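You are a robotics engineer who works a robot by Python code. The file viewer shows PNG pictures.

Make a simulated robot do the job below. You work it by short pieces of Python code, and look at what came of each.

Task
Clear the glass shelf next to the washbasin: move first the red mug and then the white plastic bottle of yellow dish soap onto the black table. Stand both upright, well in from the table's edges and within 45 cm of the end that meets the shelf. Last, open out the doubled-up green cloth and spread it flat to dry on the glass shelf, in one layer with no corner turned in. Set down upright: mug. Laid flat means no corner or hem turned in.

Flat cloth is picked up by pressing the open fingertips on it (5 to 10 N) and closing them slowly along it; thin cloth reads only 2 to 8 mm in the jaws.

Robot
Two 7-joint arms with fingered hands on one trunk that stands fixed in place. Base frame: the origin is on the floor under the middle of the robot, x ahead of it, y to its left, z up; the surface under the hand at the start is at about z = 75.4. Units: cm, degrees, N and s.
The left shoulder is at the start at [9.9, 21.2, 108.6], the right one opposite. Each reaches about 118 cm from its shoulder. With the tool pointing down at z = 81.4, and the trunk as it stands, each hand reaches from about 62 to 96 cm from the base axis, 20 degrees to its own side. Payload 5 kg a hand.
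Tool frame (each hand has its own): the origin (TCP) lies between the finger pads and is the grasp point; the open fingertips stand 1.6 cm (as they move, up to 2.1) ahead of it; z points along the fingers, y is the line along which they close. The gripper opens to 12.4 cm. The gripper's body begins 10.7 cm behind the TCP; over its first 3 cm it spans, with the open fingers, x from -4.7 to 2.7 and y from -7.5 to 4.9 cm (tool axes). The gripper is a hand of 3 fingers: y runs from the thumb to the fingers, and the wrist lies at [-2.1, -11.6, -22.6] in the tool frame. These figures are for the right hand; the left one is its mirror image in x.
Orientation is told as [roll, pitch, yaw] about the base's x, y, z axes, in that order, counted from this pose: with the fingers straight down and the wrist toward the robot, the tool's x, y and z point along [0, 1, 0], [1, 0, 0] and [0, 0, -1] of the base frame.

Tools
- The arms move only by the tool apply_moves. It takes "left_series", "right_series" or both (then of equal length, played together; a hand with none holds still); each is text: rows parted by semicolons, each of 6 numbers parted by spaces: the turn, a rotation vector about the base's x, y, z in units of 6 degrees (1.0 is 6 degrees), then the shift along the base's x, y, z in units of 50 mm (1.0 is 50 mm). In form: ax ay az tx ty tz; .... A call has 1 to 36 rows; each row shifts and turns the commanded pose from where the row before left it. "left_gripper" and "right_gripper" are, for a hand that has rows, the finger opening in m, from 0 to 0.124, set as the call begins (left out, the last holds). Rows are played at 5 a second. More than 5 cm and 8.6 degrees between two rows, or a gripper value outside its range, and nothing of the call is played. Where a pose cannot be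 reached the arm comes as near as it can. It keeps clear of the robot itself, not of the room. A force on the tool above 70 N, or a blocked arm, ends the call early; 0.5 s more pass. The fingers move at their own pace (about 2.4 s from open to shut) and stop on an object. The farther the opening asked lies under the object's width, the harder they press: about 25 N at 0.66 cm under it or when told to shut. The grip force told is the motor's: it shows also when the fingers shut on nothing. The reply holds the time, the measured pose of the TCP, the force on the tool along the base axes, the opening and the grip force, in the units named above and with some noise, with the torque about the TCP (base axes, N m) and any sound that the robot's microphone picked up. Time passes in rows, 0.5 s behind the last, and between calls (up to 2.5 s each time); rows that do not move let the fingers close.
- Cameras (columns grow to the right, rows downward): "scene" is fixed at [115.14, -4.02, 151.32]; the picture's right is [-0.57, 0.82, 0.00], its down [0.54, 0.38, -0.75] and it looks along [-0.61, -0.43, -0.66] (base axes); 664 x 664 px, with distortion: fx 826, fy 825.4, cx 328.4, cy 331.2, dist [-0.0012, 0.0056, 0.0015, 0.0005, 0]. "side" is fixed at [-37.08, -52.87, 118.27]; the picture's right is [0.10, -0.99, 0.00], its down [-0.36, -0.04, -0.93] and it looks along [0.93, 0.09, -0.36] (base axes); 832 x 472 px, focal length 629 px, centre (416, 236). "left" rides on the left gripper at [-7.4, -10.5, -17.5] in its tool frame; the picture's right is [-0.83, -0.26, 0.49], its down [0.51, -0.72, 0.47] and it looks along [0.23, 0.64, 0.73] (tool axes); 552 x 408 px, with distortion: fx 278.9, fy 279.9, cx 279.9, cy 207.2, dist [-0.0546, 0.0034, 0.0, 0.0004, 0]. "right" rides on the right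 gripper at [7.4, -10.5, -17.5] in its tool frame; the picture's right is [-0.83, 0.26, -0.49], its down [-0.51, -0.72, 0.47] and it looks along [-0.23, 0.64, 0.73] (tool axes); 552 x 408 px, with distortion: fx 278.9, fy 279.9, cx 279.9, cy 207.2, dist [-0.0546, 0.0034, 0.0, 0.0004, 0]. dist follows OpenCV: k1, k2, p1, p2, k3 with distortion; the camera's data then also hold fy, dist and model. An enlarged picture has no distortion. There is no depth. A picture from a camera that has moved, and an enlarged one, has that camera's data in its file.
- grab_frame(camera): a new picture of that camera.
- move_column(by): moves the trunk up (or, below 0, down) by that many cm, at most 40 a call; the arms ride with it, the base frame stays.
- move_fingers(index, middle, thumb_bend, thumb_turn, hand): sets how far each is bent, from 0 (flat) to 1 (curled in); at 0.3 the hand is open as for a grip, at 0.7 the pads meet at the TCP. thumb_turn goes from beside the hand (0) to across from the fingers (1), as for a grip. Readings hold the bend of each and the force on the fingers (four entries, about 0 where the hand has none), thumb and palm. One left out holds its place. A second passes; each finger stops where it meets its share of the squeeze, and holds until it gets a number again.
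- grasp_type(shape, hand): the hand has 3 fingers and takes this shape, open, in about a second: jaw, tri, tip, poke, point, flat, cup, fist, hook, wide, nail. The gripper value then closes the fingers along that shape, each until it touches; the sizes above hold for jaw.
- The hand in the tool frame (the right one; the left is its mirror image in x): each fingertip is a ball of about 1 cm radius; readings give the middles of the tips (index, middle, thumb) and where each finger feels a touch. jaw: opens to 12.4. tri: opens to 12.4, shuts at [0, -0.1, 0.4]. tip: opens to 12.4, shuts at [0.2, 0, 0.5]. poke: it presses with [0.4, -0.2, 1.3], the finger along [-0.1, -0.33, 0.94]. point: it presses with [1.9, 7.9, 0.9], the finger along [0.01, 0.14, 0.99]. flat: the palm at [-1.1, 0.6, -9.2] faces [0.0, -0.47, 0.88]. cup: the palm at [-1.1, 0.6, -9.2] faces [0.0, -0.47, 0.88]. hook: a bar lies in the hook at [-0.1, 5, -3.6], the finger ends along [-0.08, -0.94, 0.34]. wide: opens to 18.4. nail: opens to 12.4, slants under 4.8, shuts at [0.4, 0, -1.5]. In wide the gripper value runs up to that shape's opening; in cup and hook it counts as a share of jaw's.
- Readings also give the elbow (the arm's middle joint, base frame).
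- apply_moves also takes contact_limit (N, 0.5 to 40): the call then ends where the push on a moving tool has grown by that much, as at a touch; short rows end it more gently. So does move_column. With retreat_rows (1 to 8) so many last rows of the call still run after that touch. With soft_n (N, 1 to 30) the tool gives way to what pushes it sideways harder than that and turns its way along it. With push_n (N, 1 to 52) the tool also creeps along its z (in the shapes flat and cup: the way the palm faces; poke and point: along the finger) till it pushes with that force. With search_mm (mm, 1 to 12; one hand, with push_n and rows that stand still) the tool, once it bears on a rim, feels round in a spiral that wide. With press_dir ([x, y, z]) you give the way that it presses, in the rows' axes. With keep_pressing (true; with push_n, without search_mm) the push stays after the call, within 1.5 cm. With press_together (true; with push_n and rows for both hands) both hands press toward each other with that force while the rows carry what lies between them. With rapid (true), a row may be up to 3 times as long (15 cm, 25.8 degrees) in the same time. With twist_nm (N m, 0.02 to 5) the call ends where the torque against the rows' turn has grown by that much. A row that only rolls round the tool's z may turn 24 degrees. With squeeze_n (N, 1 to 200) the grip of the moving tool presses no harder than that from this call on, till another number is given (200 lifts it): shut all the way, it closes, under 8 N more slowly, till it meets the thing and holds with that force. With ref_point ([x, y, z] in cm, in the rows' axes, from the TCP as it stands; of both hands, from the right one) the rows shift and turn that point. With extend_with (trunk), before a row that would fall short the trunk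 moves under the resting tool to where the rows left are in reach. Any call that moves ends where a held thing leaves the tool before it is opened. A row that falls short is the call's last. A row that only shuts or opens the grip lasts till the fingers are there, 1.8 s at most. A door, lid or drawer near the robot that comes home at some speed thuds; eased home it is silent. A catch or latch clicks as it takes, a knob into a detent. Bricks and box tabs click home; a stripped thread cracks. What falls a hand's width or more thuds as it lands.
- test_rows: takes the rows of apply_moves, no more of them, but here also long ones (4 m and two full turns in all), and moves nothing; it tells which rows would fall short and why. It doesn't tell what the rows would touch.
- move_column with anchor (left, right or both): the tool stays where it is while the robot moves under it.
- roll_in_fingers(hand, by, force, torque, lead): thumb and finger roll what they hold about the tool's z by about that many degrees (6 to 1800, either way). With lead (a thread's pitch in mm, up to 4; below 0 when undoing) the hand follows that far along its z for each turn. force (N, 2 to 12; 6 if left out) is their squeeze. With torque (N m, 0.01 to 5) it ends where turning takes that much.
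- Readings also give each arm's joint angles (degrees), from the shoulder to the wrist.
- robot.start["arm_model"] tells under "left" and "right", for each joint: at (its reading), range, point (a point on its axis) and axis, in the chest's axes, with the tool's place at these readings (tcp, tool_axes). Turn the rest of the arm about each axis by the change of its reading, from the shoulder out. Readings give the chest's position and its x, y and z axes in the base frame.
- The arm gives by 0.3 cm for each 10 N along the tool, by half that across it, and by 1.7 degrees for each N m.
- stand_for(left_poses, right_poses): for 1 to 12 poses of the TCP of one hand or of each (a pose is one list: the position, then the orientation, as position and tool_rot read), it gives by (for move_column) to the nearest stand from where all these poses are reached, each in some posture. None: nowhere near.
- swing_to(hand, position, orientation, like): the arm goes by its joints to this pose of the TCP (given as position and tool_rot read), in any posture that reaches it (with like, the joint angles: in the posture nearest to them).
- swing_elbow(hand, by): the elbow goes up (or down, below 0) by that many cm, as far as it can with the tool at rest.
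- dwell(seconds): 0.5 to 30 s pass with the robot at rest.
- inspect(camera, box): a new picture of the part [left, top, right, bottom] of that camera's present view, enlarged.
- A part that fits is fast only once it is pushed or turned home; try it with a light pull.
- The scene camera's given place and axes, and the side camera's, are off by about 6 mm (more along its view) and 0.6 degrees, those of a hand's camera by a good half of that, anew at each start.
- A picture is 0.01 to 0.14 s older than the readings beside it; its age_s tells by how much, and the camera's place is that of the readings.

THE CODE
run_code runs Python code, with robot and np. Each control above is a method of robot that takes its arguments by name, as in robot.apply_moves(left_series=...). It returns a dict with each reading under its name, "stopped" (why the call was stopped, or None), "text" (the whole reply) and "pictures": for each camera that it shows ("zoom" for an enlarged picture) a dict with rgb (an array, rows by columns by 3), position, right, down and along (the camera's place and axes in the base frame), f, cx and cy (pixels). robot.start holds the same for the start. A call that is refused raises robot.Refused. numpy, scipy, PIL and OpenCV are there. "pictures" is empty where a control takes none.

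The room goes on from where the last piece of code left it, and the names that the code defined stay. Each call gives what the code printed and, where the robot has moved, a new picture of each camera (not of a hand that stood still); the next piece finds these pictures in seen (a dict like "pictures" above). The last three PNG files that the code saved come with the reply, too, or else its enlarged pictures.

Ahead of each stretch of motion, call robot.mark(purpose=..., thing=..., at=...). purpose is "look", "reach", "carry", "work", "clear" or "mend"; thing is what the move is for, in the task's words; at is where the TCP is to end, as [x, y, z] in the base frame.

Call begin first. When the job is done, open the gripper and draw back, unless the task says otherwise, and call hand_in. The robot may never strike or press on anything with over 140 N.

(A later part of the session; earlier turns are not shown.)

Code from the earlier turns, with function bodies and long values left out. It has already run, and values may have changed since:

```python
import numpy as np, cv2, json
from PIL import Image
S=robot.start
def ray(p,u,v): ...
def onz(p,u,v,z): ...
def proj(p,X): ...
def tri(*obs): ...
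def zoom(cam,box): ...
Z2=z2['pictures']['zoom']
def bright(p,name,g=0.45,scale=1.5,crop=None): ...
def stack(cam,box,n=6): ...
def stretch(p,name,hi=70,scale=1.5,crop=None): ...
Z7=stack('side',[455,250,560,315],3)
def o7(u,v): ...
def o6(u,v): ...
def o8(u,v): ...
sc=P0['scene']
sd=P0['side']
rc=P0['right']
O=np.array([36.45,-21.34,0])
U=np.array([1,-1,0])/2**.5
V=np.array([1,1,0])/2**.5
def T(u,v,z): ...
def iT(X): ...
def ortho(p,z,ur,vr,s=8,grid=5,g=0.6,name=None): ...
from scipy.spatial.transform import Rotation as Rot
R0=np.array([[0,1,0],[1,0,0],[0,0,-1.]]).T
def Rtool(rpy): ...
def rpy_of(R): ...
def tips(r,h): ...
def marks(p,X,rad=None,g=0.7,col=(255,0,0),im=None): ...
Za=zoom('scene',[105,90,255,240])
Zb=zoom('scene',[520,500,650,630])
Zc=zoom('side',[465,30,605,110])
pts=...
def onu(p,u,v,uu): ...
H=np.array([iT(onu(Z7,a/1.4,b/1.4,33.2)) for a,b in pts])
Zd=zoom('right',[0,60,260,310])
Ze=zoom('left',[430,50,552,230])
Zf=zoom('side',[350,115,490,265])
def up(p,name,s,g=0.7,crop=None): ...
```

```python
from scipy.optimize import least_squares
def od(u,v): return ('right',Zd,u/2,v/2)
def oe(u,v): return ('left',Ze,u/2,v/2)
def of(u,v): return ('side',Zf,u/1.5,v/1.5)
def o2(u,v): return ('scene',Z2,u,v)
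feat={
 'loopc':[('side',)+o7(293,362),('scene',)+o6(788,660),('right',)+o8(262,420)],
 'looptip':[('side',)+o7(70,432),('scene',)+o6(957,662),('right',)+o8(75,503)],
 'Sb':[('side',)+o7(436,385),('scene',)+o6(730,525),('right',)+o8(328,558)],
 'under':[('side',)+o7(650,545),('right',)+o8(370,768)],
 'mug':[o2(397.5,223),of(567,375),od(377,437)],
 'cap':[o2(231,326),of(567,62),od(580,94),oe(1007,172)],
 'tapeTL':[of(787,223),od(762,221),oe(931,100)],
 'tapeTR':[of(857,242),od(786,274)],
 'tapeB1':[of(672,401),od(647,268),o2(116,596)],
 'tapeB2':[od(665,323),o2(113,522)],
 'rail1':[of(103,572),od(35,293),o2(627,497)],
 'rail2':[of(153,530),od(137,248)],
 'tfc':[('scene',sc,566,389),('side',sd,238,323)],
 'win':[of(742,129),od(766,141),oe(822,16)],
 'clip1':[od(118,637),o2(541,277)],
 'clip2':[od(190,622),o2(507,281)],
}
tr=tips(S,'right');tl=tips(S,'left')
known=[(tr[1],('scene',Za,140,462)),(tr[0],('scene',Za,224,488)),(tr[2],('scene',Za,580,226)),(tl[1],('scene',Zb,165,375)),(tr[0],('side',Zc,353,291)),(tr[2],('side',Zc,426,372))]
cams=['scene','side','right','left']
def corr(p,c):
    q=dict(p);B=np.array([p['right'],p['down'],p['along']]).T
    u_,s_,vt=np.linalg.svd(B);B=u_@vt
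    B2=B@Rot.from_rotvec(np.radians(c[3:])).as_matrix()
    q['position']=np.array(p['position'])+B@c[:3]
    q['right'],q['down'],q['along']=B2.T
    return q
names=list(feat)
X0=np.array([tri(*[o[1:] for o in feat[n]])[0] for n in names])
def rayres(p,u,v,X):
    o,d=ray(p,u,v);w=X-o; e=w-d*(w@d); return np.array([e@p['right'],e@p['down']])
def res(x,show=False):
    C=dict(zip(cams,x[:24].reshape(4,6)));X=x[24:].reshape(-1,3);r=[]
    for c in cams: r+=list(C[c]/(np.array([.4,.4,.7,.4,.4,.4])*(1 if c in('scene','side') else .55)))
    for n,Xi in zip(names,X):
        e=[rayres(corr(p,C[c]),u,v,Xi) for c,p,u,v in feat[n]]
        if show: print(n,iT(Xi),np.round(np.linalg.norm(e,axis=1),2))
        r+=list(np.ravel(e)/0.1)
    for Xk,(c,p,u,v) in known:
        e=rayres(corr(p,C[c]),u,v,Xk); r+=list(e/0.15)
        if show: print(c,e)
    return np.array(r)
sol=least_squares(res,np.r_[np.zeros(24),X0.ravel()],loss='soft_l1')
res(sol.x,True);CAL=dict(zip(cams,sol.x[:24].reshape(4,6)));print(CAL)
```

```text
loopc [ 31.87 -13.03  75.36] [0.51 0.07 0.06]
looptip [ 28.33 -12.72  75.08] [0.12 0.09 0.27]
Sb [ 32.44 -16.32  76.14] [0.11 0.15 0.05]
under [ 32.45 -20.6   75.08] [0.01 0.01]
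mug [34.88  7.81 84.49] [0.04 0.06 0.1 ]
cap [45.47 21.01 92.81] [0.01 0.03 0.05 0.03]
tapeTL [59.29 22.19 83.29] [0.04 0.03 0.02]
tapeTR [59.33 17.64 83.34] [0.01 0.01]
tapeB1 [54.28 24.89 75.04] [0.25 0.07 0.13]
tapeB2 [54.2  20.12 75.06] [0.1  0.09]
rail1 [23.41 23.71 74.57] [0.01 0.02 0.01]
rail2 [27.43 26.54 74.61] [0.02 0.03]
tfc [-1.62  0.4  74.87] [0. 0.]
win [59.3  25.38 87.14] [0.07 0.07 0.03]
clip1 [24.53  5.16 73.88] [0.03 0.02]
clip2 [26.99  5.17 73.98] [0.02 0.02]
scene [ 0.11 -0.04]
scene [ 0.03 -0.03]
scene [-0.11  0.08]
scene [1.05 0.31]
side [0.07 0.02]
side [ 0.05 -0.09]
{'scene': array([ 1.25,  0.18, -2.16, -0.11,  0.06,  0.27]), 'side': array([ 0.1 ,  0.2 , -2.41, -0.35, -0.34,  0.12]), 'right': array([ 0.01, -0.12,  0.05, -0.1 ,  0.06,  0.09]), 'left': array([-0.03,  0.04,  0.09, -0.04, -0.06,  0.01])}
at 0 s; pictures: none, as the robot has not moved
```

```python
zc={'tfc':(75.4,.15),'under':(75.75,.2),'loopc':(75.9,.25),'looptip':(75.65,.15)}
def res2(x,show=False):
    r=list(res(x,show));X=x[24:].reshape(-1,3)
    for n,(z,s) in zc.items(): r.append((X[names.index(n),2]-z)/s)
    return np.array(r)
sol=least_squares(res2,np.r_[np.zeros(24),X0.ravel()],loss='huber',f_scale=2)
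res2(sol.x,True);CAL=dict(zip(cams,sol.x[:24].reshape(4,6)));print(CAL)
def C(p,cam): return corr(p,CAL[cam])
Image.fromarray(marks(C(Za,'scene'),tips(S,'right'),1.0)).save('a.png')
Image.fromarray(marks(C(Zb,'scene'),tips(S,'left'),1.0)).save('b.png')
Zg=zoom('right',[200,130,400,408])
Image.fromarray(cv2.resize(marks(C(Zg,'right'),tips(S,'right'),1.0),None,fx=2,fy=2)).save('c.png')
```

```text
loopc [ 31.98 -12.91  75.81] [0.43 0.1  0.12]
looptip [ 28.43 -12.62  75.56] [0.15 0.13 0.21]
Sb [ 32.48 -16.14  76.6 ] [0.15 0.16 0.08]
under [ 32.47 -20.37  75.58] [0.05 0.03]
mug [34.98  7.79 84.81] [0.06 0.07 0.11]
cap [45.52 20.9  93.03] [0.01 0.05 0.04 0.04]
tapeTL [59.21 22.09 83.59] [0.06 0.06 0.02]
tapeTR [59.25 17.57 83.63] [0.02 0.02]
tapeB1 [54.22 24.66 75.49] [0.17 0.09 0.15]
tapeB2 [54.11 19.96 75.5 ] [0.09 0.09]
rail1 [23.66 23.56 75.05] [0.04 0.05 0.04]
rail2 [27.6  26.31 75.14] [0.02 0.03]
tfc [-1.12  0.51 75.38] [0.03 0.04]
win [59.26 25.28 87.4 ] [0.08 0.07 0.03]
clip1 [24.72  5.16 74.34] [0.02 0.01]
clip2 [27.16  5.17 74.44] [0.01 0.01]
scene [ 0.09 -0.01]
scene [ 0.03 -0.  ]
scene [-0.07  0.09]
scene [1.45 0.46]
side [0.13 0.05]
side [ 0.14 -0.05]
{'scene': array([ 0.89,  0.38, -1.47,  0.1 ,  0.2 ,  0.32]), 'side': array([ 0.3 , -0.06, -1.11, -0.28, -0.41,  0.3 ]), 'right': array([-0.  , -0.23,  0.16, -0.07,  0.1 ,  0.2 ]), 'left': array([-0.02, -0.03, -0.05, -0.  , -0.03, -0.03])}
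at 0 s; pictures: a.png, b.png, c.png
```

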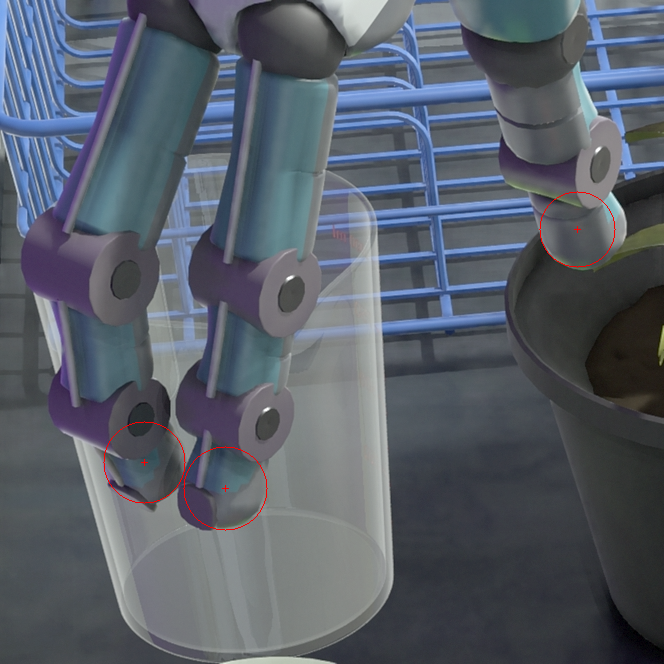

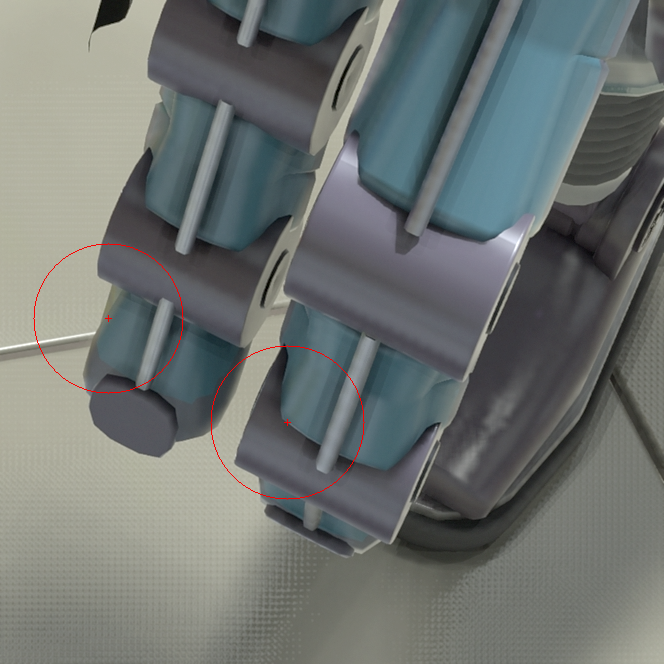

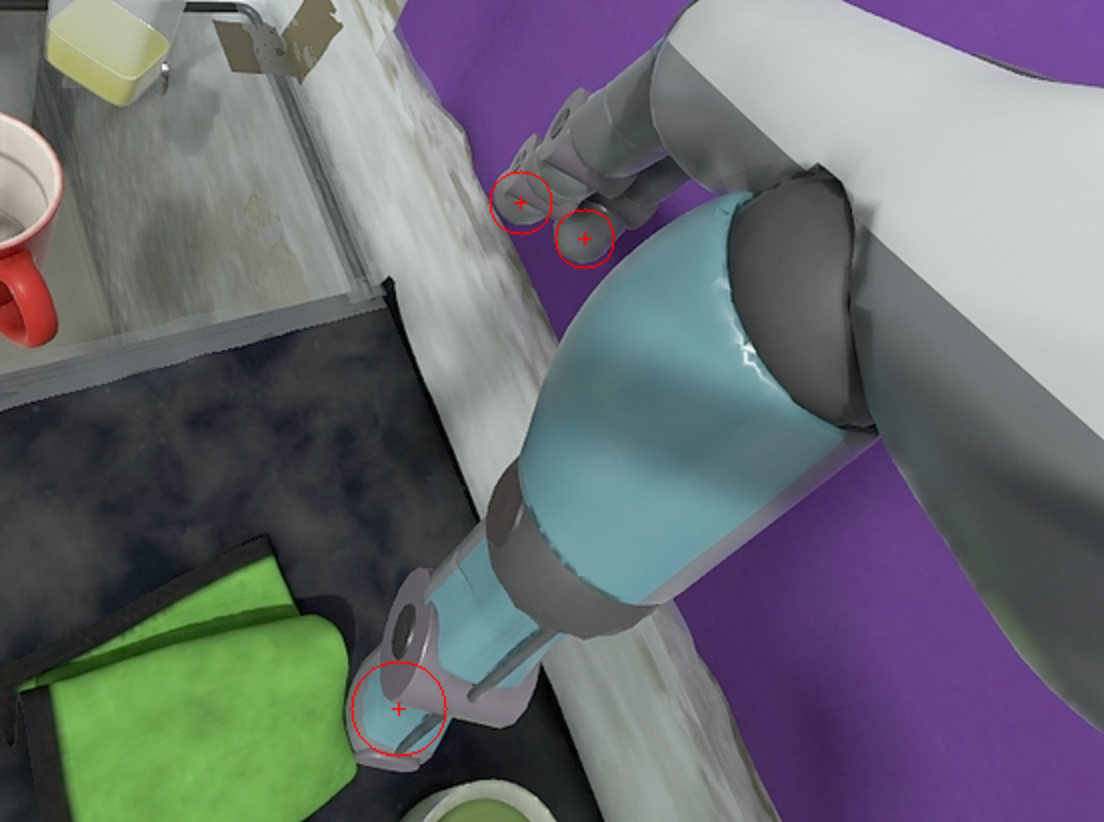

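```python
known[3]=(tl[0],('scene',Zb,165,372))
sol=least_squares(res2,np.r_[np.zeros(24),X0.ravel()],loss='huber',f_scale=2)
res2(sol.x,True);CAL=dict(zip(cams,sol.x[:24].reshape(4,6)));print(CAL)
F=dict(zip(names,sol.x[24:].reshape(-1,3)))
# bottle: liquid surface corners
c2=C(Z2,'scene');cd=C(Zd,'right');ce=C(Ze,'left');cf=C(Zf,'side')
for n,obs in dict(A=[(c2,195,484),(cd,600/2,297/2)],B=[(c2,247,433),(cd,553/2,329/2),(ce,1051/2,527/2)],Cc=[(c2,317,488),(cd,470/2,280/2),(ce,845/2,615/2)],D=[(c2,267,538),(cd,520/2,240/2),(ce,756/2,535/2)]).items():
    X,e=tri(*obs);print(n,X,iT(X),e)
def circ(c,r,z,n=24): return np.array([[c[0]+r*np.cos(a),c[1]+r*np.sin(a),z] for a in np.linspace(0,2*np.pi,n,endpoint=False)])
M=np.r_[circ(F['mug'],3.9,F['mug'][2]),circ(F['mug'],3.7,75.5),circ(F['cap'],1.75,F['cap'][2],10)]
Image.fromarray(cv2.resize(marks(cf,M,col=(0,255,0)),None,fx=1.5,fy=1.5)).save('a.png')
Image.fromarray(cv2.resize(marks(c2,M,col=(0,255,0)),None,fx=1.5,fy=1.5)).save('b.png')
print(F['mug'],F['cap'])
print('handle',iT(tri((cf,735/1.5,510/1.5),(cd,462/2,590/2))[0]))
```

```text
loopc [ 32.12 -13.1   75.96] [0.44 0.12 0.11]
looptip [ 28.6  -12.81  75.68] [0.17 0.1  0.21]
Sb [ 32.62 -16.3   76.75] [0.13 0.13 0.08]
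under [ 32.64 -20.49  75.7 ] [0.02 0.02]
mug [35.1   7.42 84.94] [0.07 0.03 0.11]
cap [45.53 20.38 93.13] [0.05 0.03 0.04 0.07]
tapeTL [59.11 21.55 83.8 ] [0.05 0.06 0.01]
tapeTR [59.11 17.04 83.86] [0.01 0.01]
tapeB1 [54.14 24.04 75.78] [0.18 0.1  0.15]
tapeB2 [54.04 19.41 75.8 ] [0.08 0.08]
rail1 [23.91 22.98 75.25] [0.04 0.04 0.07]
rail2 [27.82 25.79 75.27] [0.03 0.03]
tfc [-0.72  0.1  75.44] [0.01 0.02]
win [59.17 24.75 87.56] [0.06 0.06 0.01]
clip1 [24.97  4.8  74.59] [0.01 0.01]
clip2 [27.38  4.81 74.69] [0. 0.]
scene [ 0.04 -0.01]
scene [0.01 0.01]
scene [ 0.03 -0.02]
scene [-0.04 -0.02]
side [0.02 0.02]
side [ 0.06 -0.09]
{'scene': array([ 0.38, -0.07, -0.12, -0.03,  0.36,  0.3 ]), 'side': array([ 0.3 ,  0.1 , -0.48, -0.15, -0.25,  0.11]), 'right': array([ 0.03, -0.1 ,  0.32, -0.14,  0.2 ,  0.12]), 'left': array([ 0.13,  0.  , -0.41,  0.01,  0.13,  0.04])}
A [ 84.96 -42.2   78.6 ] [49.05 19.56 78.6 ] [0.02, 0.02]
B [ 80.75 -41.65  79.02] [45.69 16.96 79.02] [0.12, 0.15, 0.04]
Cc [ 81.22 -36.23  78.57] [42.19 21.13 78.57] [0.05, 0.16, 0.19]
D [ 85.35 -36.52  78.71] [45.31 23.85 78.71] [0.05, 0.14, 0.1]
[ 66.52 -40.92  84.94] [ 83.05 -39.12  93.13]
handle [37.4   1.01 80.99]
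at 0 s; pictures: a.png, b.png
```

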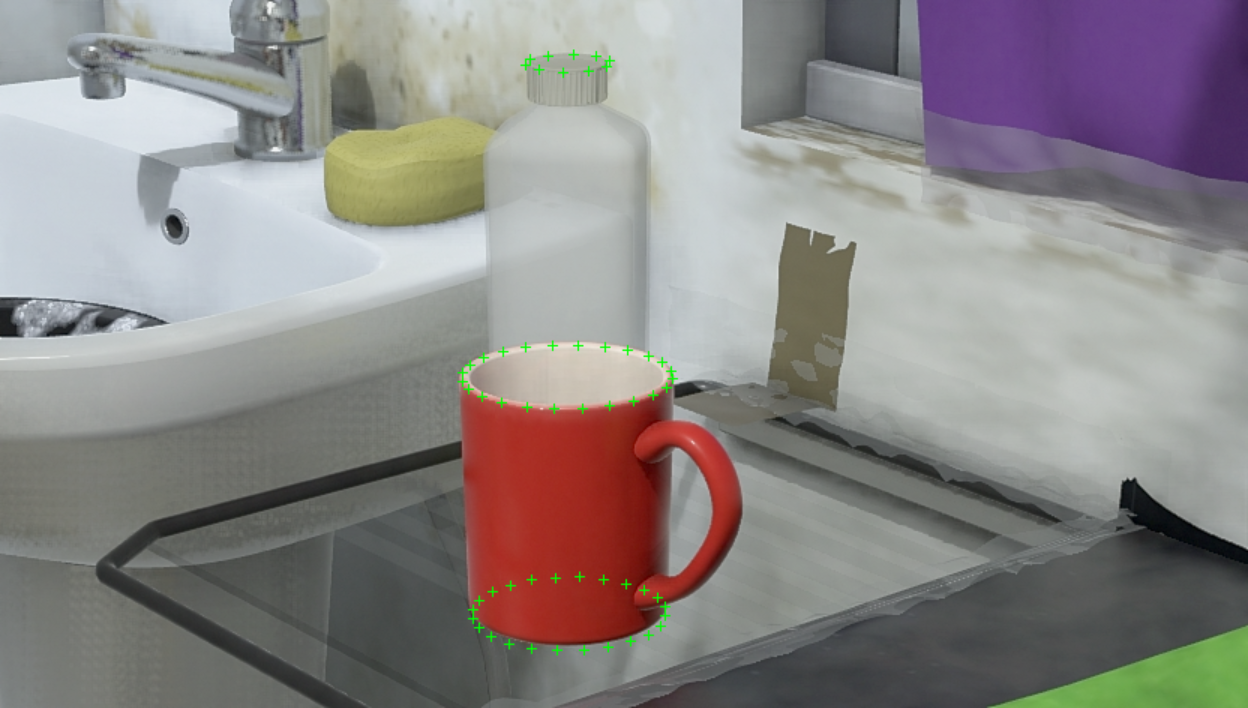

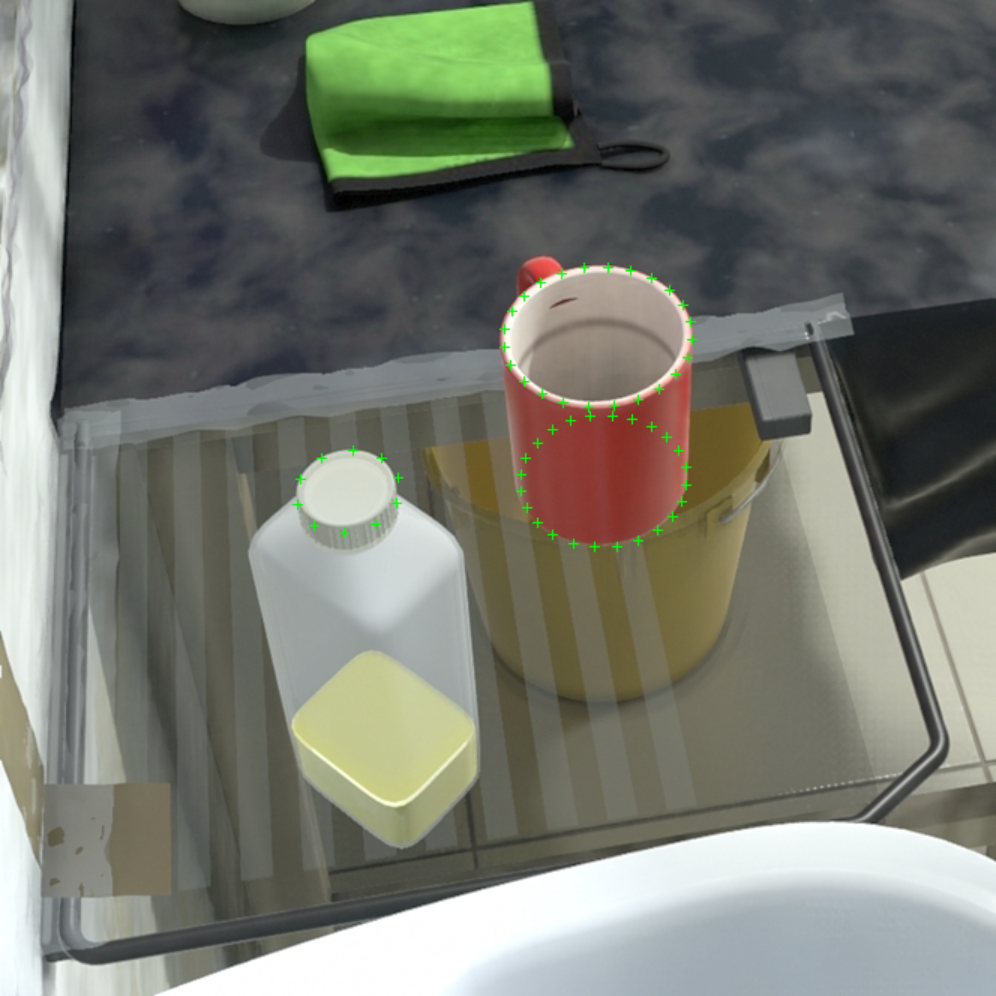

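```python
AM=S['arm_model']
def fk(h,q,r=None):
    r=r or LAST
    m=AM[h];Rm=np.eye(3);t=np.zeros(3);pts=[];ax=[]
    for i in range(7):
        a=np.array(m['axis'][i]);a=a/np.linalg.norm(a);p=np.array(m['point'][i])
        pts.append(Rm@p+t);ax.append(Rm@a)
        Ri=Rot.from_rotvec(a*np.radians(q[i]-m['at'][i])).as_matrix()
        t=t+Rm@(p-Ri@p);Rm=Rm@Ri
    Cx=np.array(r['chest axes']).T;c=np.array(r['chest position'])
    return Cx@(Rm@np.array(m['tcp'])+t)+c, Cx@Rm@np.array(m['tool_axes']).T, np.array(pts)@Cx.T+c, np.array(ax)@Cx.T
LAST=S
def ikstep(h,q,p,R,r=None,it=30):
    q=np.array(q,float);rg=np.array(AM[h]['range'])
    for k in range(it):
        P,Rc,pts,ax=fk(h,q,r)
        e=np.r_[(p-P)/30,Rot.from_matrix(R@Rc.T).as_rotvec()]
        if np.linalg.norm(e)<1e-3: break
        J=np.r_[np.cross(ax,P-pts).T/30,ax.T]
        w=np.ones(7)
        for j in range(3):
            Jw=J*w;dq=w*(Jw.T@np.linalg.solve(Jw@Jw.T+1e-3*np.eye(6),e))
            qn=q+np.degrees(dq);bad=((qn<rg[:,0])|(qn>rg[:,1]))&(w>0)
            if not bad.any(): break
            w[bad]=0
        q=np.clip(qn,rg[:,0],rg[:,1])
    return q,np.linalg.norm(e)
from scipy.interpolate import PchipInterpolator
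from scipy.spatial.transform import Slerp
CMD={h:(np.array(S[h+'_position'],float),Rtool(S[h+'_tool_rot'])) for h in('left','right')}
def path(p0,R0_,wps,step=3.0,rstep=7.0,n=None,ease=True):
    """smooth path through waypoints [(p,R),...]; returns list of poses"""
    Ps=np.array([p0]+[w[0] for w in wps],float);Rs=Rot.from_matrix([R0_]+[w[1] for w in wps])
    d=[max(np.linalg.norm(Ps[i+1]-Ps[i])/step,np.degrees((Rs[i+1]*Rs[i].inv()).magnitude())/rstep,1e-3) for i in range(len(wps))]
    s=np.r_[0,np.cumsum(d)]
    f=PchipInterpolator(s,Ps) if len(wps)>1 else (lambda x: Ps[0]+(Ps[1]-Ps[0])*x/s[-1])
    sl=Slerp(s,Rs)
    N=n or int(np.ceil(s[-1]*(1.2 if ease else 1)))
    t=np.arange(1,N+1)/N
    if ease: t=0.6*t+0.4*(3*t**2-2*t**3)
    return [(np.array(f(min(x*s[-1],s[-1]))),sl(min(x*s[-1],s[-1])).as_matrix()) for x in t]
def rows(p0,R0_,poses):
    out=[];p,R=p0,R0_
    for P,Rn in poses:
        rv=np.degrees(Rot.from_matrix(Rn@R.T).as_rotvec())/6;d=(P-p)/5
        out.append(' '.join('%.4f'%x for x in np.r_[rv,d]));p,R=P,Rn
    return '; '.join(out)
def Y(yaw,pitch=0,roll=0): return Rtool([roll,pitch,yaw])
def sim(h,q,poses,r=None,every=3):
    for i,(p,R) in enumerate(poses):
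        q,e=ikstep(h,q,p,R,r)
        if i%every==0 or i==len(poses)-1:
            pts=fk(h,q,r)[2];print(i,'tcp',iT(p),'elb',iT(pts[3]),'wr',iT(pts[5]),np.round(q),round(e,3))
    return q
for h in('left','right'):
    P,R,pts,ax=fk(h,S[h+'_joint angles']);print(P,rpy_of(R),pts, np.linalg.norm(pts[3]-pts[1]),np.linalg.norm(pts[5]-pts[3]))
csc=C(sc,'scene');csd=C(sd,'side')
print('pot',iT(tri((csc,284,156),(csd,673,305))[0]),'bowl',iT(tri((csc,403,159),(csd,580,447))[0]))
print('leaf',iT(tri((csc,284,226),(csd,559,260))[0]),tri((csc,284,226),(csd,559,260))[1])
ortho(csc,88,(0,60),(-65,0),9,name='a.png')
```

```text
[ 74.32  -7.81 103.38] [0.06 0.09 0.07] [[  9.9   12.8  108.51]
 [  9.9   21.18 108.51]
 [ 23.5   24.68 105.55]
 [ 56.38  30.06 100.61]
 [ 60.86  18.7  108.58]
 [ 62.77  -5.72 125.95]
 [ 66.07  -5.71 121.55]] 47.97139523712157 44.301110388882535
[ 57.89 -60.72 105.27] [ 0.05 -0.03 -0.05] [[  9.91 -12.79 108.51]
 [  9.91 -21.16 108.51]
 [  6.49 -33.89 114.19]
 [  2.01 -64.37 127.82]
 [ 16.46 -66.09 128.82]
 [ 46.3  -62.86 127.81]
 [ 49.61 -62.85 123.42]] 47.980474815080356 44.30987967044418
pot [ 28.96 -45.72  86.86] bowl [  8.45 -49.87  81.81]
leaf [ 31.5  -28.52  85.58] [0.09, 0.09]
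at 0 s; pictures: a.png
```

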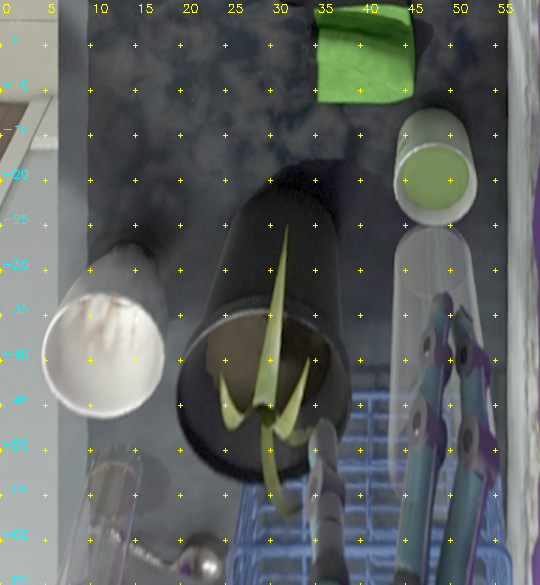

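```python
def xyz(p,z): return np.array([p[0],p[1],z],float)
Rm_=Y(-35);pm=F['mug']+Rm_[:,0]*0.2
A1=path(*CMD['right'],[(xyz(pm,93),Rm_),(xyz(pm,81.5),Rm_)],step=2.8)
Rm2=Y(-45);pm2=T(15,-19.5,0)
A2=path(*A1[-1],[(xyz(pm,86),Rm_),(xyz(pm2,86),Rm2),(xyz(pm2,81.6),Rm2)])
Rb=Y(-4.5);pb=F['cap']+Rb[:,0]*0.3
A3=path(*A2[-1],[(xyz(pm2,91),Rm2),(xyz(pb,99),Rb),(xyz(pb,87),Rb)])
Rb2=Y(-40);pb2=T(14,-33.5,0)
A4=path(*A3[-1],[(xyz(pb,96),Rb),(T(24,-12,100),Y(-25)),(xyz(pb2,97),Rb2),(xyz(pb2,87),Rb2)])
q=S['right_joint angles']
for A in(A1,A2,A3,A4): q=sim('right',q,A,every=4);print()
print(robot.test_rows(right_series=rows(*CMD['right'],A1+A2[3::4]+[A2[-1]]+A3[3::4]+[A3[-1]]+A4[3::4]+[A4[-1]]))['text'])
B1=path(*CMD['left'],[(T(33,-13,90),Y(-50)),(T(33,-13,77),Y(-50))])
sim('left',S['left_joint angles'],B1,every=4)
print(robot.test_rows(left_series=rows(*CMD['left'],B1))['text'])
```

```text
0 tcp [ 42.1  -10.64 105.13] elb [  6.43 -53.87 129.  ] wr [ 35.03 -20.05 127.68] [ 64. 118. -24. 112. 107. -50.  15.] 0.0
4 tcp [ 38.16  -0.4  102.06] elb [  9.37 -46.06 135.93] wr [ 29.27  -8.12 124.61] [ 42. 125.  -8. 121.  91. -45.  52.] 0.0
8 tcp [35.33  6.94 95.75] elb [ 13.11 -34.83 140.38] wr [ 24.75   1.78 118.3 ] [ 23. 134.   4. 125.  77. -48.  90.] 0.0
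12 tcp [35.07  7.61 87.62] elb [ 17.16 -30.35 137.91] wr [ 24.04   3.51 110.17] [ 12. 135.   6. 126.  65. -50. 107.] 0.0
15 tcp [35.07  7.61 81.5 ] elb [ 20.25 -28.53 134.43] wr [ 24.04   3.51 104.05] [  4. 133.   7. 126.  56. -50. 115.] 0.0

0 tcp [35.07  7.61 83.51] elb [ 19.24 -29.09 135.68] wr [ 24.04   3.51 106.06] [  7. 134.   7. 126.  59. -50. 112.] 0.0
4 tcp [33.48  5.47 86.  ] elb [ 17.27 -31.72 137.2 ] wr [ 22.33   1.7  108.55] [ 13. 133.   4. 129.  62. -52. 112.] 0.0
8 tcp [25.08 -5.88 86.  ] elb [ 11.83 -42.45 136.64] wr [ 17.02  -8.04 109.21] [ 33. 127. -15. 141.  61. -55. 109.] 0.091
12 tcp [ 16.64 -17.29  86.  ] elb [  0.69 -52.66 136.1 ] wr [ 18.41 -20.72 111.03] [ 61. 131. -46. 141.  75. -46.  83.] 0.348
16 tcp [ 15.   -19.5   83.61] elb [ -0.73 -56.26 132.11] wr [ 18.14 -24.19 108.05] [ 70. 128. -58. 141.  71. -47.  81.] 0.389
17 tcp [ 15.  -19.5  81.6] elb [  0.37 -57.87 128.3 ] wr [ 17.99 -24.31 105.35] [ 75. 124. -64. 141.  66. -49.  82.] 0.386

0 tcp [ 15.   -19.5   83.49] elb [ -1.   -58.31 128.72] wr [ 18.14 -24.2  107.9 ] [ 77. 126. -61. 141.  71. -51.  79.] 0.389
4 tcp [ 15.   -19.49  91.12] elb [ -7.32 -54.32 138.42] wr [ 17.06 -23.67 117.71] [ 70. 139. -47. 141.  91. -47.  70.] 0.365
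8 tcp [ 18.45 -14.93  94.09] elb [ -5.52 -49.89 142.37] wr [ 16.77 -18.85 119.94] [ 61. 141. -36. 141.  92. -42.  70.] 0.255
12 tcp [27.34 -3.18 96.55] elb [  2.99 -42.86 143.67] wr [ 16.96  -8.73 119.1 ] [ 44. 138. -16. 140.  75. -41.  89.] 0.0
16 tcp [37.67 10.48 98.18] elb [ 12.25 -31.73 142.58] wr [ 28.35   3.29 120.73] [ 21. 139.   3. 118.  87. -36.  73.] 0.0
20 tcp [44.4  19.37 98.92] elb [ 17.43 -25.16 139.17] wr [ 36.32  10.81 121.47] [  7. 140.  15. 101.  99. -34.  52.] 0.0
24 tcp [45.33 20.61 96.47] elb [ 19.11 -24.28 137.25] wr [ 37.91  11.47 119.02] [  3. 139.  17.  99. 100. -32.  47.] 0.0
28 tcp [45.33 20.61 87.  ] elb [ 20.86 -20.29 135.32] wr [ 37.91  11.47 109.55] [ -4. 141.  13. 101.  87. -23.  61.] 0.0

0 tcp [45.33 20.61 88.94] elb [ 20.38 -21.04 135.97] wr [ 37.91  11.47 111.49] [ -2. 141.  13. 101.  90. -24.  57.] 0.0
4 tcp [45.33 20.6  96.11] elb [ 18.92 -23.82 137.59] wr [ 37.86  11.49 118.66] [  3. 139.  16.  99. 100. -31.  47.] 0.0
8 tcp [42.6  16.65 97.95] elb [ 16.   -26.81 140.41] wr [ 34.34   8.26 120.5 ] [ 11. 140.  10. 107.  96. -32.  57.] 0.0
12 tcp [35.59  6.3  99.28] elb [  9.58 -36.36 142.82] wr [ 26.51  -1.2  121.83] [ 30. 137.  -3. 123.  88. -36.  68.] 0.0
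16 tcp [27.22 -6.63 99.93] elb [ -1.76 -47.51 142.79] wr [ 17.39 -13.1  122.48] [ 55. 139. -23. 139.  85. -38.  70.] 0.0
20 tcp [ 20.71 -18.42  99.8 ] elb [-14.65 -55.   139.53] wr [ 12.79 -24.11 123.5 ] [ 76. 146. -43. 144.  95. -40.  54.] 0.073
24 tcp [ 15.29 -30.46  98.46] elb [-24.61 -65.84 114.94] wr [  8.02 -36.88 122.7 ] [119. 146. -63. 144.  94. -70.  38.] 0.124
28 tcp [ 14.   -33.5   95.52] elb [-24.36 -65.84 101.86] wr [  6.99 -40.14 119.75] [138. 146. -71. 144.  88. -84.  36.] 0.148
32 tcp [ 14.  -33.5  87. ] elb [-24.49 -66.18 105.3 ] wr [ 10.03 -39.02 111.13] [131. 146. -86. 144.  76. -72.  38.] 0.203

Traceback (most recent call last):
  File "code12", line 13, in <module>
    print(robot.test_rows(right_series=rows(*CMD['right'],A1+A2[3::4]+[A2[-1]]+A3[3::4]+[A3[-1]]+A4[3::4]+[A4[-1]]))['text'])
          ~~~~~~~~~~~~~~~^^^^^^^^^^^^^^^^^^^^^^^^^^^^^^^^^^^^^^^^^^^^^^^^^^^^^^^^^^^^^^^^^^^^^^^^^^^^^^^^^^^^^^^^^^^
Refused: the rows must be a list of 1 to 36 entries
at 0 s; pictures: none, as the robot has not moved
```

```python
def pose6(p,R): return [float(x) for x in np.r_[p,rpy_of(R)]]
def tr_(h,wps,start=None):
    try:
        t=robot.test_rows(**{h+'_series':rows(*CMD[h],wps)});print(t['text']);return t
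    except robot.Refused as e: print('refused',e)
WR=[(xyz(pm,93),Rm_),(xyz(pm,81.5),Rm_),(xyz(pm,86),Rm_),(xyz(pm2,86),Rm2),(xyz(pm2,81.6),Rm2),(xyz(pm2,91),Rm2),(xyz(pb,99),Rb),(xyz(pb,87),Rb),(xyz(pb,99),Rb),(xyz(pb2,97),Rb2),(xyz(pb2,87),Rb2)]
t=tr_('right',WR);print(t.keys())
tr_('left',WR)
print(robot.stand_for(right_poses=[pose6(*w) for w in WR]))
print(robot.stand_for(left_poses=[pose6(*w) for w in WR]))
tr_('left',[(T(33,-13,90),Y(-50)),(T(33,-13,77),Y(-50))])
q=S['left_joint angles'];cur=CMD['left']
for w in WR:
    A=path(*cur,[w]);q=sim('left',q,A,every=100);cur=w
```

```text
right hand would fall short: row 4, 5, 6, 7, 10, 11 (row 4: joint 4 at its end (1 is at the shoulder); short by 18.7 cm and 5.0 degrees; the last pose is in reach with the trunk moved by -20.0 cm; with extend_with the robot looks for a place from which the rows are in reach)
right fingertips at the last pose, as now bent (base frame): [[28.8, -58.9, 86.6], [27.2, -60.8, 86.5], [17.2, -50.4, 86.8]]
dict_keys(['stopped', 'text', 'right hand would fall short', 'right fingertips at the last pose, as now bent (base frame)', 'pictures'])
left hand would fall short: row 10, 11 (row 10: joint 2 at its end (1 is at the shoulder); short by 20.3 cm and 12.0 degrees; no clear posture reaches the last pose from here; with extend_with the robot looks for a place from which the rows are in reach)
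left fingertips at the last pose, as now bent (base frame): [[27.5, -60.2, 86.6], [29.1, -58.4, 86.5], [17.1, -50.3, 86.8]]
{'stopped': None, 'text': 'by: None', 'by': None, 'pictures': {}}
{'stopped': None, 'text': 'by: None', 'by': None, 'pictures': {}}
every row is in reach
left fingertips at the last pose, as now bent (base frame): [[54.4, -59.9, 76.6], [56.4, -58.4, 76.5], [45.9, -48.4, 76.8]]
0 tcp [ 18.07  35.05 103.08] elb [-21.47  49.87 100.52] wr [  8.19  28.61 125.64] [ 114.   13.  -54.  105.   44. -114.   64.] 0.001
14 tcp [35.07  7.61 93.  ] elb [-7.86 33.98 98.17] wr [ 23.28   7.7  115.55] [111. -12. -66.  85.  42. -91.  48.] 0.001
0 tcp [35.07  7.61 91.14] elb [-8.19 34.07 97.1 ] wr [ 23.3    7.7  113.69] [110. -11. -67.  86.  41. -90.  48.] 0.0
4 tcp [35.07  7.61 81.5 ] elb [-10.09  34.17  91.89] wr [ 23.3    7.7  104.05] [104.  -9. -73.  86.  37. -84.  50.] 0.0
0 tcp [35.07  7.61 83.75] elb [-9.63 34.21 93.05] wr [ 23.3   7.7 106.3] [105. -10. -71.  86.  38. -86.  49.] 0.0
1 tcp [35.07  7.61 86.  ] elb [-9.19 34.21 94.24] wr [ 23.3    7.7  108.55] [107. -10. -70.  86.  39. -87.  49.] 0.0
0 tcp [34.09  6.29 86.  ] elb [-9.19 34.04 93.97] wr [ 22.3    6.5  108.55] [106. -10. -71.  88.  39. -88.  50.] 0.001
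13 tcp [ 15.  -19.5  86. ] elb [-4.12 24.96 97.82] wr [  3.42 -17.36 108.55] [111. -23. -85. 109.  43. -99.  77.] 0.0
0 tcp [ 15.  -19.5  83.8] elb [-4.43 25.18 96.83] wr [  3.42 -17.37 106.35] [110. -22. -87. 109.  41. -97.  77.] 0.0
1 tcp [ 15.  -19.5  81.6] elb [-4.76 25.37 95.85] wr [  3.42 -17.37 104.15] [109. -22. -89. 108.  40. -96.  78.] 0.0
0 tcp [ 15.  -19.5  83.6] elb [-4.46 25.2  96.74] wr [  3.42 -17.37 106.15] [110. -22. -87. 109.  41. -97.  77.] 0.0
3 tcp [ 15.  -19.5  91. ] elb [ -3.19  25.98 107.22] wr [  3.42 -17.37 113.55] [124. -23. -83. 108.  53. -94.  82.] 0.0
0 tcp [ 15.95 -18.25  91.25] elb [ -3.45  26.77 107.32] wr [  4.31 -16.36 113.81] [124. -22. -83. 108.  54. -94.  82.] 0.001
20 tcp [45.33 20.61 99.  ] elb [ -5.22  30.78 112.9 ] wr [ 35.14  14.71 121.55] [131. -17. -78.  55.  54. -86.  65.] 0.0
0 tcp [45.33 20.61 97.06] elb [ -5.27  31.09 111.81] wr [ 35.14  14.71 119.61] [129. -16. -79.  55.  53. -85.  66.] 0.0
4 tcp [45.33 20.61 87.  ] elb [ -5.57  31.88 106.32] wr [ 35.14  14.71 109.55] [123. -15. -83.  58.  49. -81.  69.] 0.0
0 tcp [45.33 20.61 88.94] elb [ -5.5   31.83 107.36] wr [ 35.14  14.71 111.49] [124. -15. -82.  58.  50. -82.  69.] 0.0
4 tcp [45.33 20.61 99.  ] elb [ -5.22  30.78 112.9 ] wr [ 35.14  14.71 121.55] [131. -17. -78.  55.  54. -86.  65.] 0.0
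0 tcp [44.56 19.27 98.95] elb [ -5.4   31.19 112.76] wr [ 34.28  13.53 121.5 ] [131. -16. -78.  57.  54. -87.  66.] 0.0
25 tcp [ 14.  -33.5  97. ] elb [ -4.96  24.23 122.96] wr [  1.16 -19.5  119.32] [145. -23. -83. 108.  68. -75.  97.] 0.333
0 tcp [ 14.   -33.5   94.88] elb [ -4.93  24.25 122.83] wr [  1.21 -19.31 117.54] [145. -23. -85. 109.  67. -73.  98.] 0.338
3 tcp [ 14.  -33.5  87. ] elb [ -4.87  24.28 122.63] wr [  0.7  -18.92 114.55] [145. -23. -88. 111.  67. -71. 101.] 0.398
at 0 s; pictures: scene, side
```

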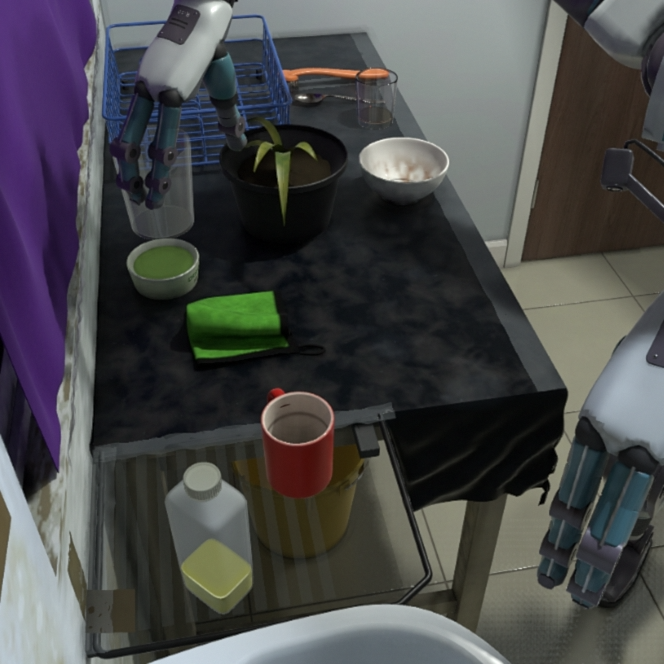

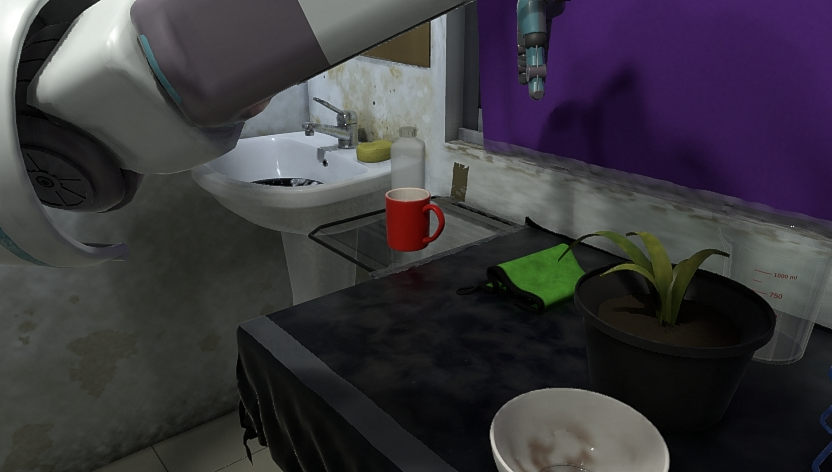

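```python
def ok(h,wps):
    t=robot.test_rows(**{h+'_series':rows(*CMD[h],wps)})
    s=t['text'].split('\n')[0]
    return 'OK' if s.startswith('every') else s[22:130]
for h in('right','left'):
  for tgt in[(16,-15),(15,-20)]:
    for yw in(-120,-90,-60,-30,0,30,60):
        p2=T(*tgt,0)
        print(h,'mug',tgt,yw,ok(h,[(xyz(pm,93),Rm_),(xyz(pm,81.5),Rm_),(xyz(pm,86),Rm_),(xyz(p2,86),Y(yw)),(xyz(p2,81.5),Y(yw)),(xyz(p2,90),Y(yw))]))
  for tgt in[(16,-29),(14,-33.5)]:
    for yw in(-120,-90,-60,-30,0,30,60):
        p2=T(*tgt,0)
        print(h,'bot',tgt,yw,ok(h,[(xyz(pb,99),Rb),(xyz(pb,87),Rb),(xyz(pb,99),Rb),(xyz(p2,98),Y(yw)),(xyz(p2,86.5),Y(yw)),(xyz(p2,97),Y(yw))]))
```

```text
right mug (16, -15) -120 short: row 4, 5, 6 (row 4: joint 4 at its end (1 is at the shoulder); short by 6.1 cm and 16.0 degrees; the 
right mug (16, -15) -90 short: row 4, 5, 6 (row 4: joint 4 at its end (1 is at the shoulder); short by 13.2 cm and 25.0 degrees; the
right mug (16, -15) -60 short: row 4, 5, 6 (row 4: joint 4 at its end (1 is at the shoulder); short by 15.0 cm and 12.0 degrees; the
right mug (16, -15) -30 short: row 4, 5, 6 (row 4: joint 4 at its end (1 is at the shoulder); short by 15.1 cm and 3.0 degrees; the 
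right mug (16, -15) 0 short: row 4, 5, 6 (row 4: joint 4 at its end (1 is at the shoulder); short by 13.8 cm and 16.0 degrees; the
right mug (16, -15) 30 short: row 4, 6 (row 4: joint 4 at its end (1 is at the shoulder); short by 2.6 cm and 5.0 degrees; the last
right mug (16, -15) 60 OK
right mug (15, -20) -120 short: row 4, 5, 6 (row 4: joint 4 at its end (1 is at the shoulder); short by 13.5 cm and 34.0 degrees; the
right mug (15, -20) -90 short: row 4, 5, 6 (row 4: joint 4 at its end (1 is at the shoulder); short by 17.5 cm and 28.0 degrees; the
right mug (15, -20) -60 short: row 4, 5, 6 (row 4: joint 4 at its end (1 is at the shoulder); short by 18.9 cm and 14.0 degrees; no 
right mug (15, -20) -30 short: row 4, 5, 6 (row 4: joint 4 at its end (1 is at the shoulder); short by 18.9 cm and 3.0 degrees; the 
right mug (15, -20) 0 short: row 4, 5, 6 (row 4: joint 4 at its end (1 is at the shoulder); short by 17.7 cm and 18.0 degrees; the
right mug (15, -20) 30 OK
right mug (15, -20) 60 OK
right bot (16, -29) -120 short: row 4, 5, 6 (row 4: joint 4 at its end (1 is at the shoulder); short by 12.5 cm and 24.0 degrees; the
right bot (16, -29) -90 short: row 4, 5, 6 (row 4: joint 4 at its end (1 is at the shoulder); short by 18.1 cm and 26.0 degrees; the
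right bot (16, -29) -60 short: row 4, 5, 6 (row 4: joint 4 at its end (1 is at the shoulder); short by 18.8 cm and 18.0 degrees; the
right bot (16, -29) -30 short: row 4, 5, 6 (row 4: joint 4 at its end (1 is at the shoulder); short by 15.7 cm and 7.0 degrees; the 
right bot (16, -29) 0 short: row 5, 6 (row 5: joint 2, 4 at its end (1 is at the shoulder); short by 5.8 cm and 0.0 degrees; anoth
right bot (16, -29) 30 OK
right bot (16, -29) 60 OK
right bot (14, -33.5) -120 short: row 4, 5, 6 (row 4: joint 4 at its end (1 is at the shoulder); short by 19.1 cm and 35.0 degrees; the
right bot (14, -33.5) -90 short: row 4, 5, 6 (row 4: joint 4 at its end (1 is at the shoulder); short by 22.9 cm and 31.0 degrees; the
right bot (14, -33.5) -60 short: row 4, 5, 6 (row 4: joint 4 at its end (1 is at the shoulder); short by 22.9 cm and 20.0 degrees; the
right bot (14, -33.5) -30 short: row 4, 5, 6 (row 4: joint 4 at its end (1 is at the shoulder); short by 19.3 cm and 8.0 degrees; the 
right bot (14, -33.5) 0 short: row 5, 6 (row 5: joint 1, 2, 4 at its end (1 is at the shoulder); short by 6.2 cm and 0.0 degrees; an
right bot (14, -33.5) 30 OK
right bot (14, -33.5) 60 OK
left mug (16, -15) -120 OK
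left mug (16, -15) -90 OK
left mug (16, -15) -60 OK
left mug (16, -15) -30 OK
left mug (16, -15) 0 hort: row 4, 5, 6 (row 4: joint 2 at its end (1 is at the shoulder); short by 4.7 cm and 6.0 degrees; the la
left mug (16, -15) 30 hort: row 4, 5, 6 (row 4: joint 2 at its end (1 is at the shoulder); short by 9.9 cm and 21.0 degrees; no cl
left mug (16, -15) 60 hort: row 4, 5, 6 (row 4: joint 2 at its end (1 is at the shoulder); short by 13.5 cm and 44.0 degrees; no c
left mug (15, -20) -120 OK
left mug (15, -20) -90 OK
left mug (15, -20) -60 OK
left mug (15, -20) -30 hort: row 4, 5, 6 (row 4: joint 2 at its end (1 is at the shoulder); short by 3.5 cm and 1.0 degrees; the la
left mug (15, -20) 0 hort: row 4, 5, 6 (row 4: joint 2 at its end (1 is at the shoulder); short by 10.1 cm and 10.0 degrees; no c
left mug (15, -20) 30 hort: row 4, 5, 6 (row 4: joint 2 at its end (1 is at the shoulder); short by 14.6 cm and 27.0 degrees; no c
left mug (15, -20) 60 hort: row 4, 5, 6 (row 4: joint 2 at its end (1 is at the shoulder); short by 17.8 cm and 50.0 degrees; no c
left bot (16, -29) -120 hort: row 4, 5, 6 (row 4: joint 2 at its end (1 is at the shoulder); short by 1.7 cm and 3.0 degrees; the la
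left bot (16, -29) -90 hort: row 4, 5, 6 (row 4: joint 2 at its end (1 is at the shoulder); short by 1.1 cm and 2.0 degrees; the la
left bot (16, -29) -60 hort: row 4, 5, 6 (row 4: joint 2 at its end (1 is at the shoulder); short by 7.2 cm and 7.0 degrees; no cle
left bot (16, -29) -30 hort: row 4, 5, 6 (row 4: joint 2 at its end (1 is at the shoulder); short by 16.6 cm and 7.0 degrees; no cl
left bot (16, -29) 0 hort: row 4, 5, 6 (row 4: joint 2 at its end (1 is at the shoulder); short by 25.1 cm and 2.0 degrees; no cl
left bot (16, -29) 30 hort: row 4, 5, 6 (row 4: joint 2 at its end (1 is at the shoulder); short by 31.3 cm and 19.0 degrees; no c
left bot (16, -29) 60 hort: row 4, 5, 6 (row 4: joint 2 at its end (1 is at the shoulder); short by 37.3 cm and 42.0 degrees; no c
left bot (14, -33.5) -120 hort: row 4, 5, 6 (row 4: joint 2 at its end (1 is at the shoulder); short by 6.5 cm and 12.0 degrees; no cl
left bot (14, -33.5) -90 hort: row 4, 5, 6 (row 4: joint 2 at its end (1 is at the shoulder); short by 7.6 cm and 11.0 degrees; no cl
left bot (14, -33.5) -60 hort: row 4, 5, 6 (row 4: joint 2 at its end (1 is at the shoulder); short by 14.3 cm and 13.0 degrees; no c
left bot (14, -33.5) -30 hort: row 4, 5, 6 (row 4: joint 2 at its end (1 is at the shoulder); short by 22.7 cm and 9.0 degrees; no cl
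left bot (14, -33.5) 0 hort: row 4, 5, 6 (row 4: joint 2 at its end (1 is at the shoulder); short by 30.2 cm and 2.0 degrees; no cl
left bot (14, -33.5) 30 hort: row 4, 5, 6 (row 4: joint 2 at its end (1 is at the shoulder); short by 36.7 cm and 20.0 degrees; no c
left bot (14, -33.5) 60 hort: row 4, 5, 6 (row 4: joint 2 at its end (1 is at the shoulder); short by 42.0 cm and 43.0 degrees; no c
at 0 s; pictures: scene, side
```

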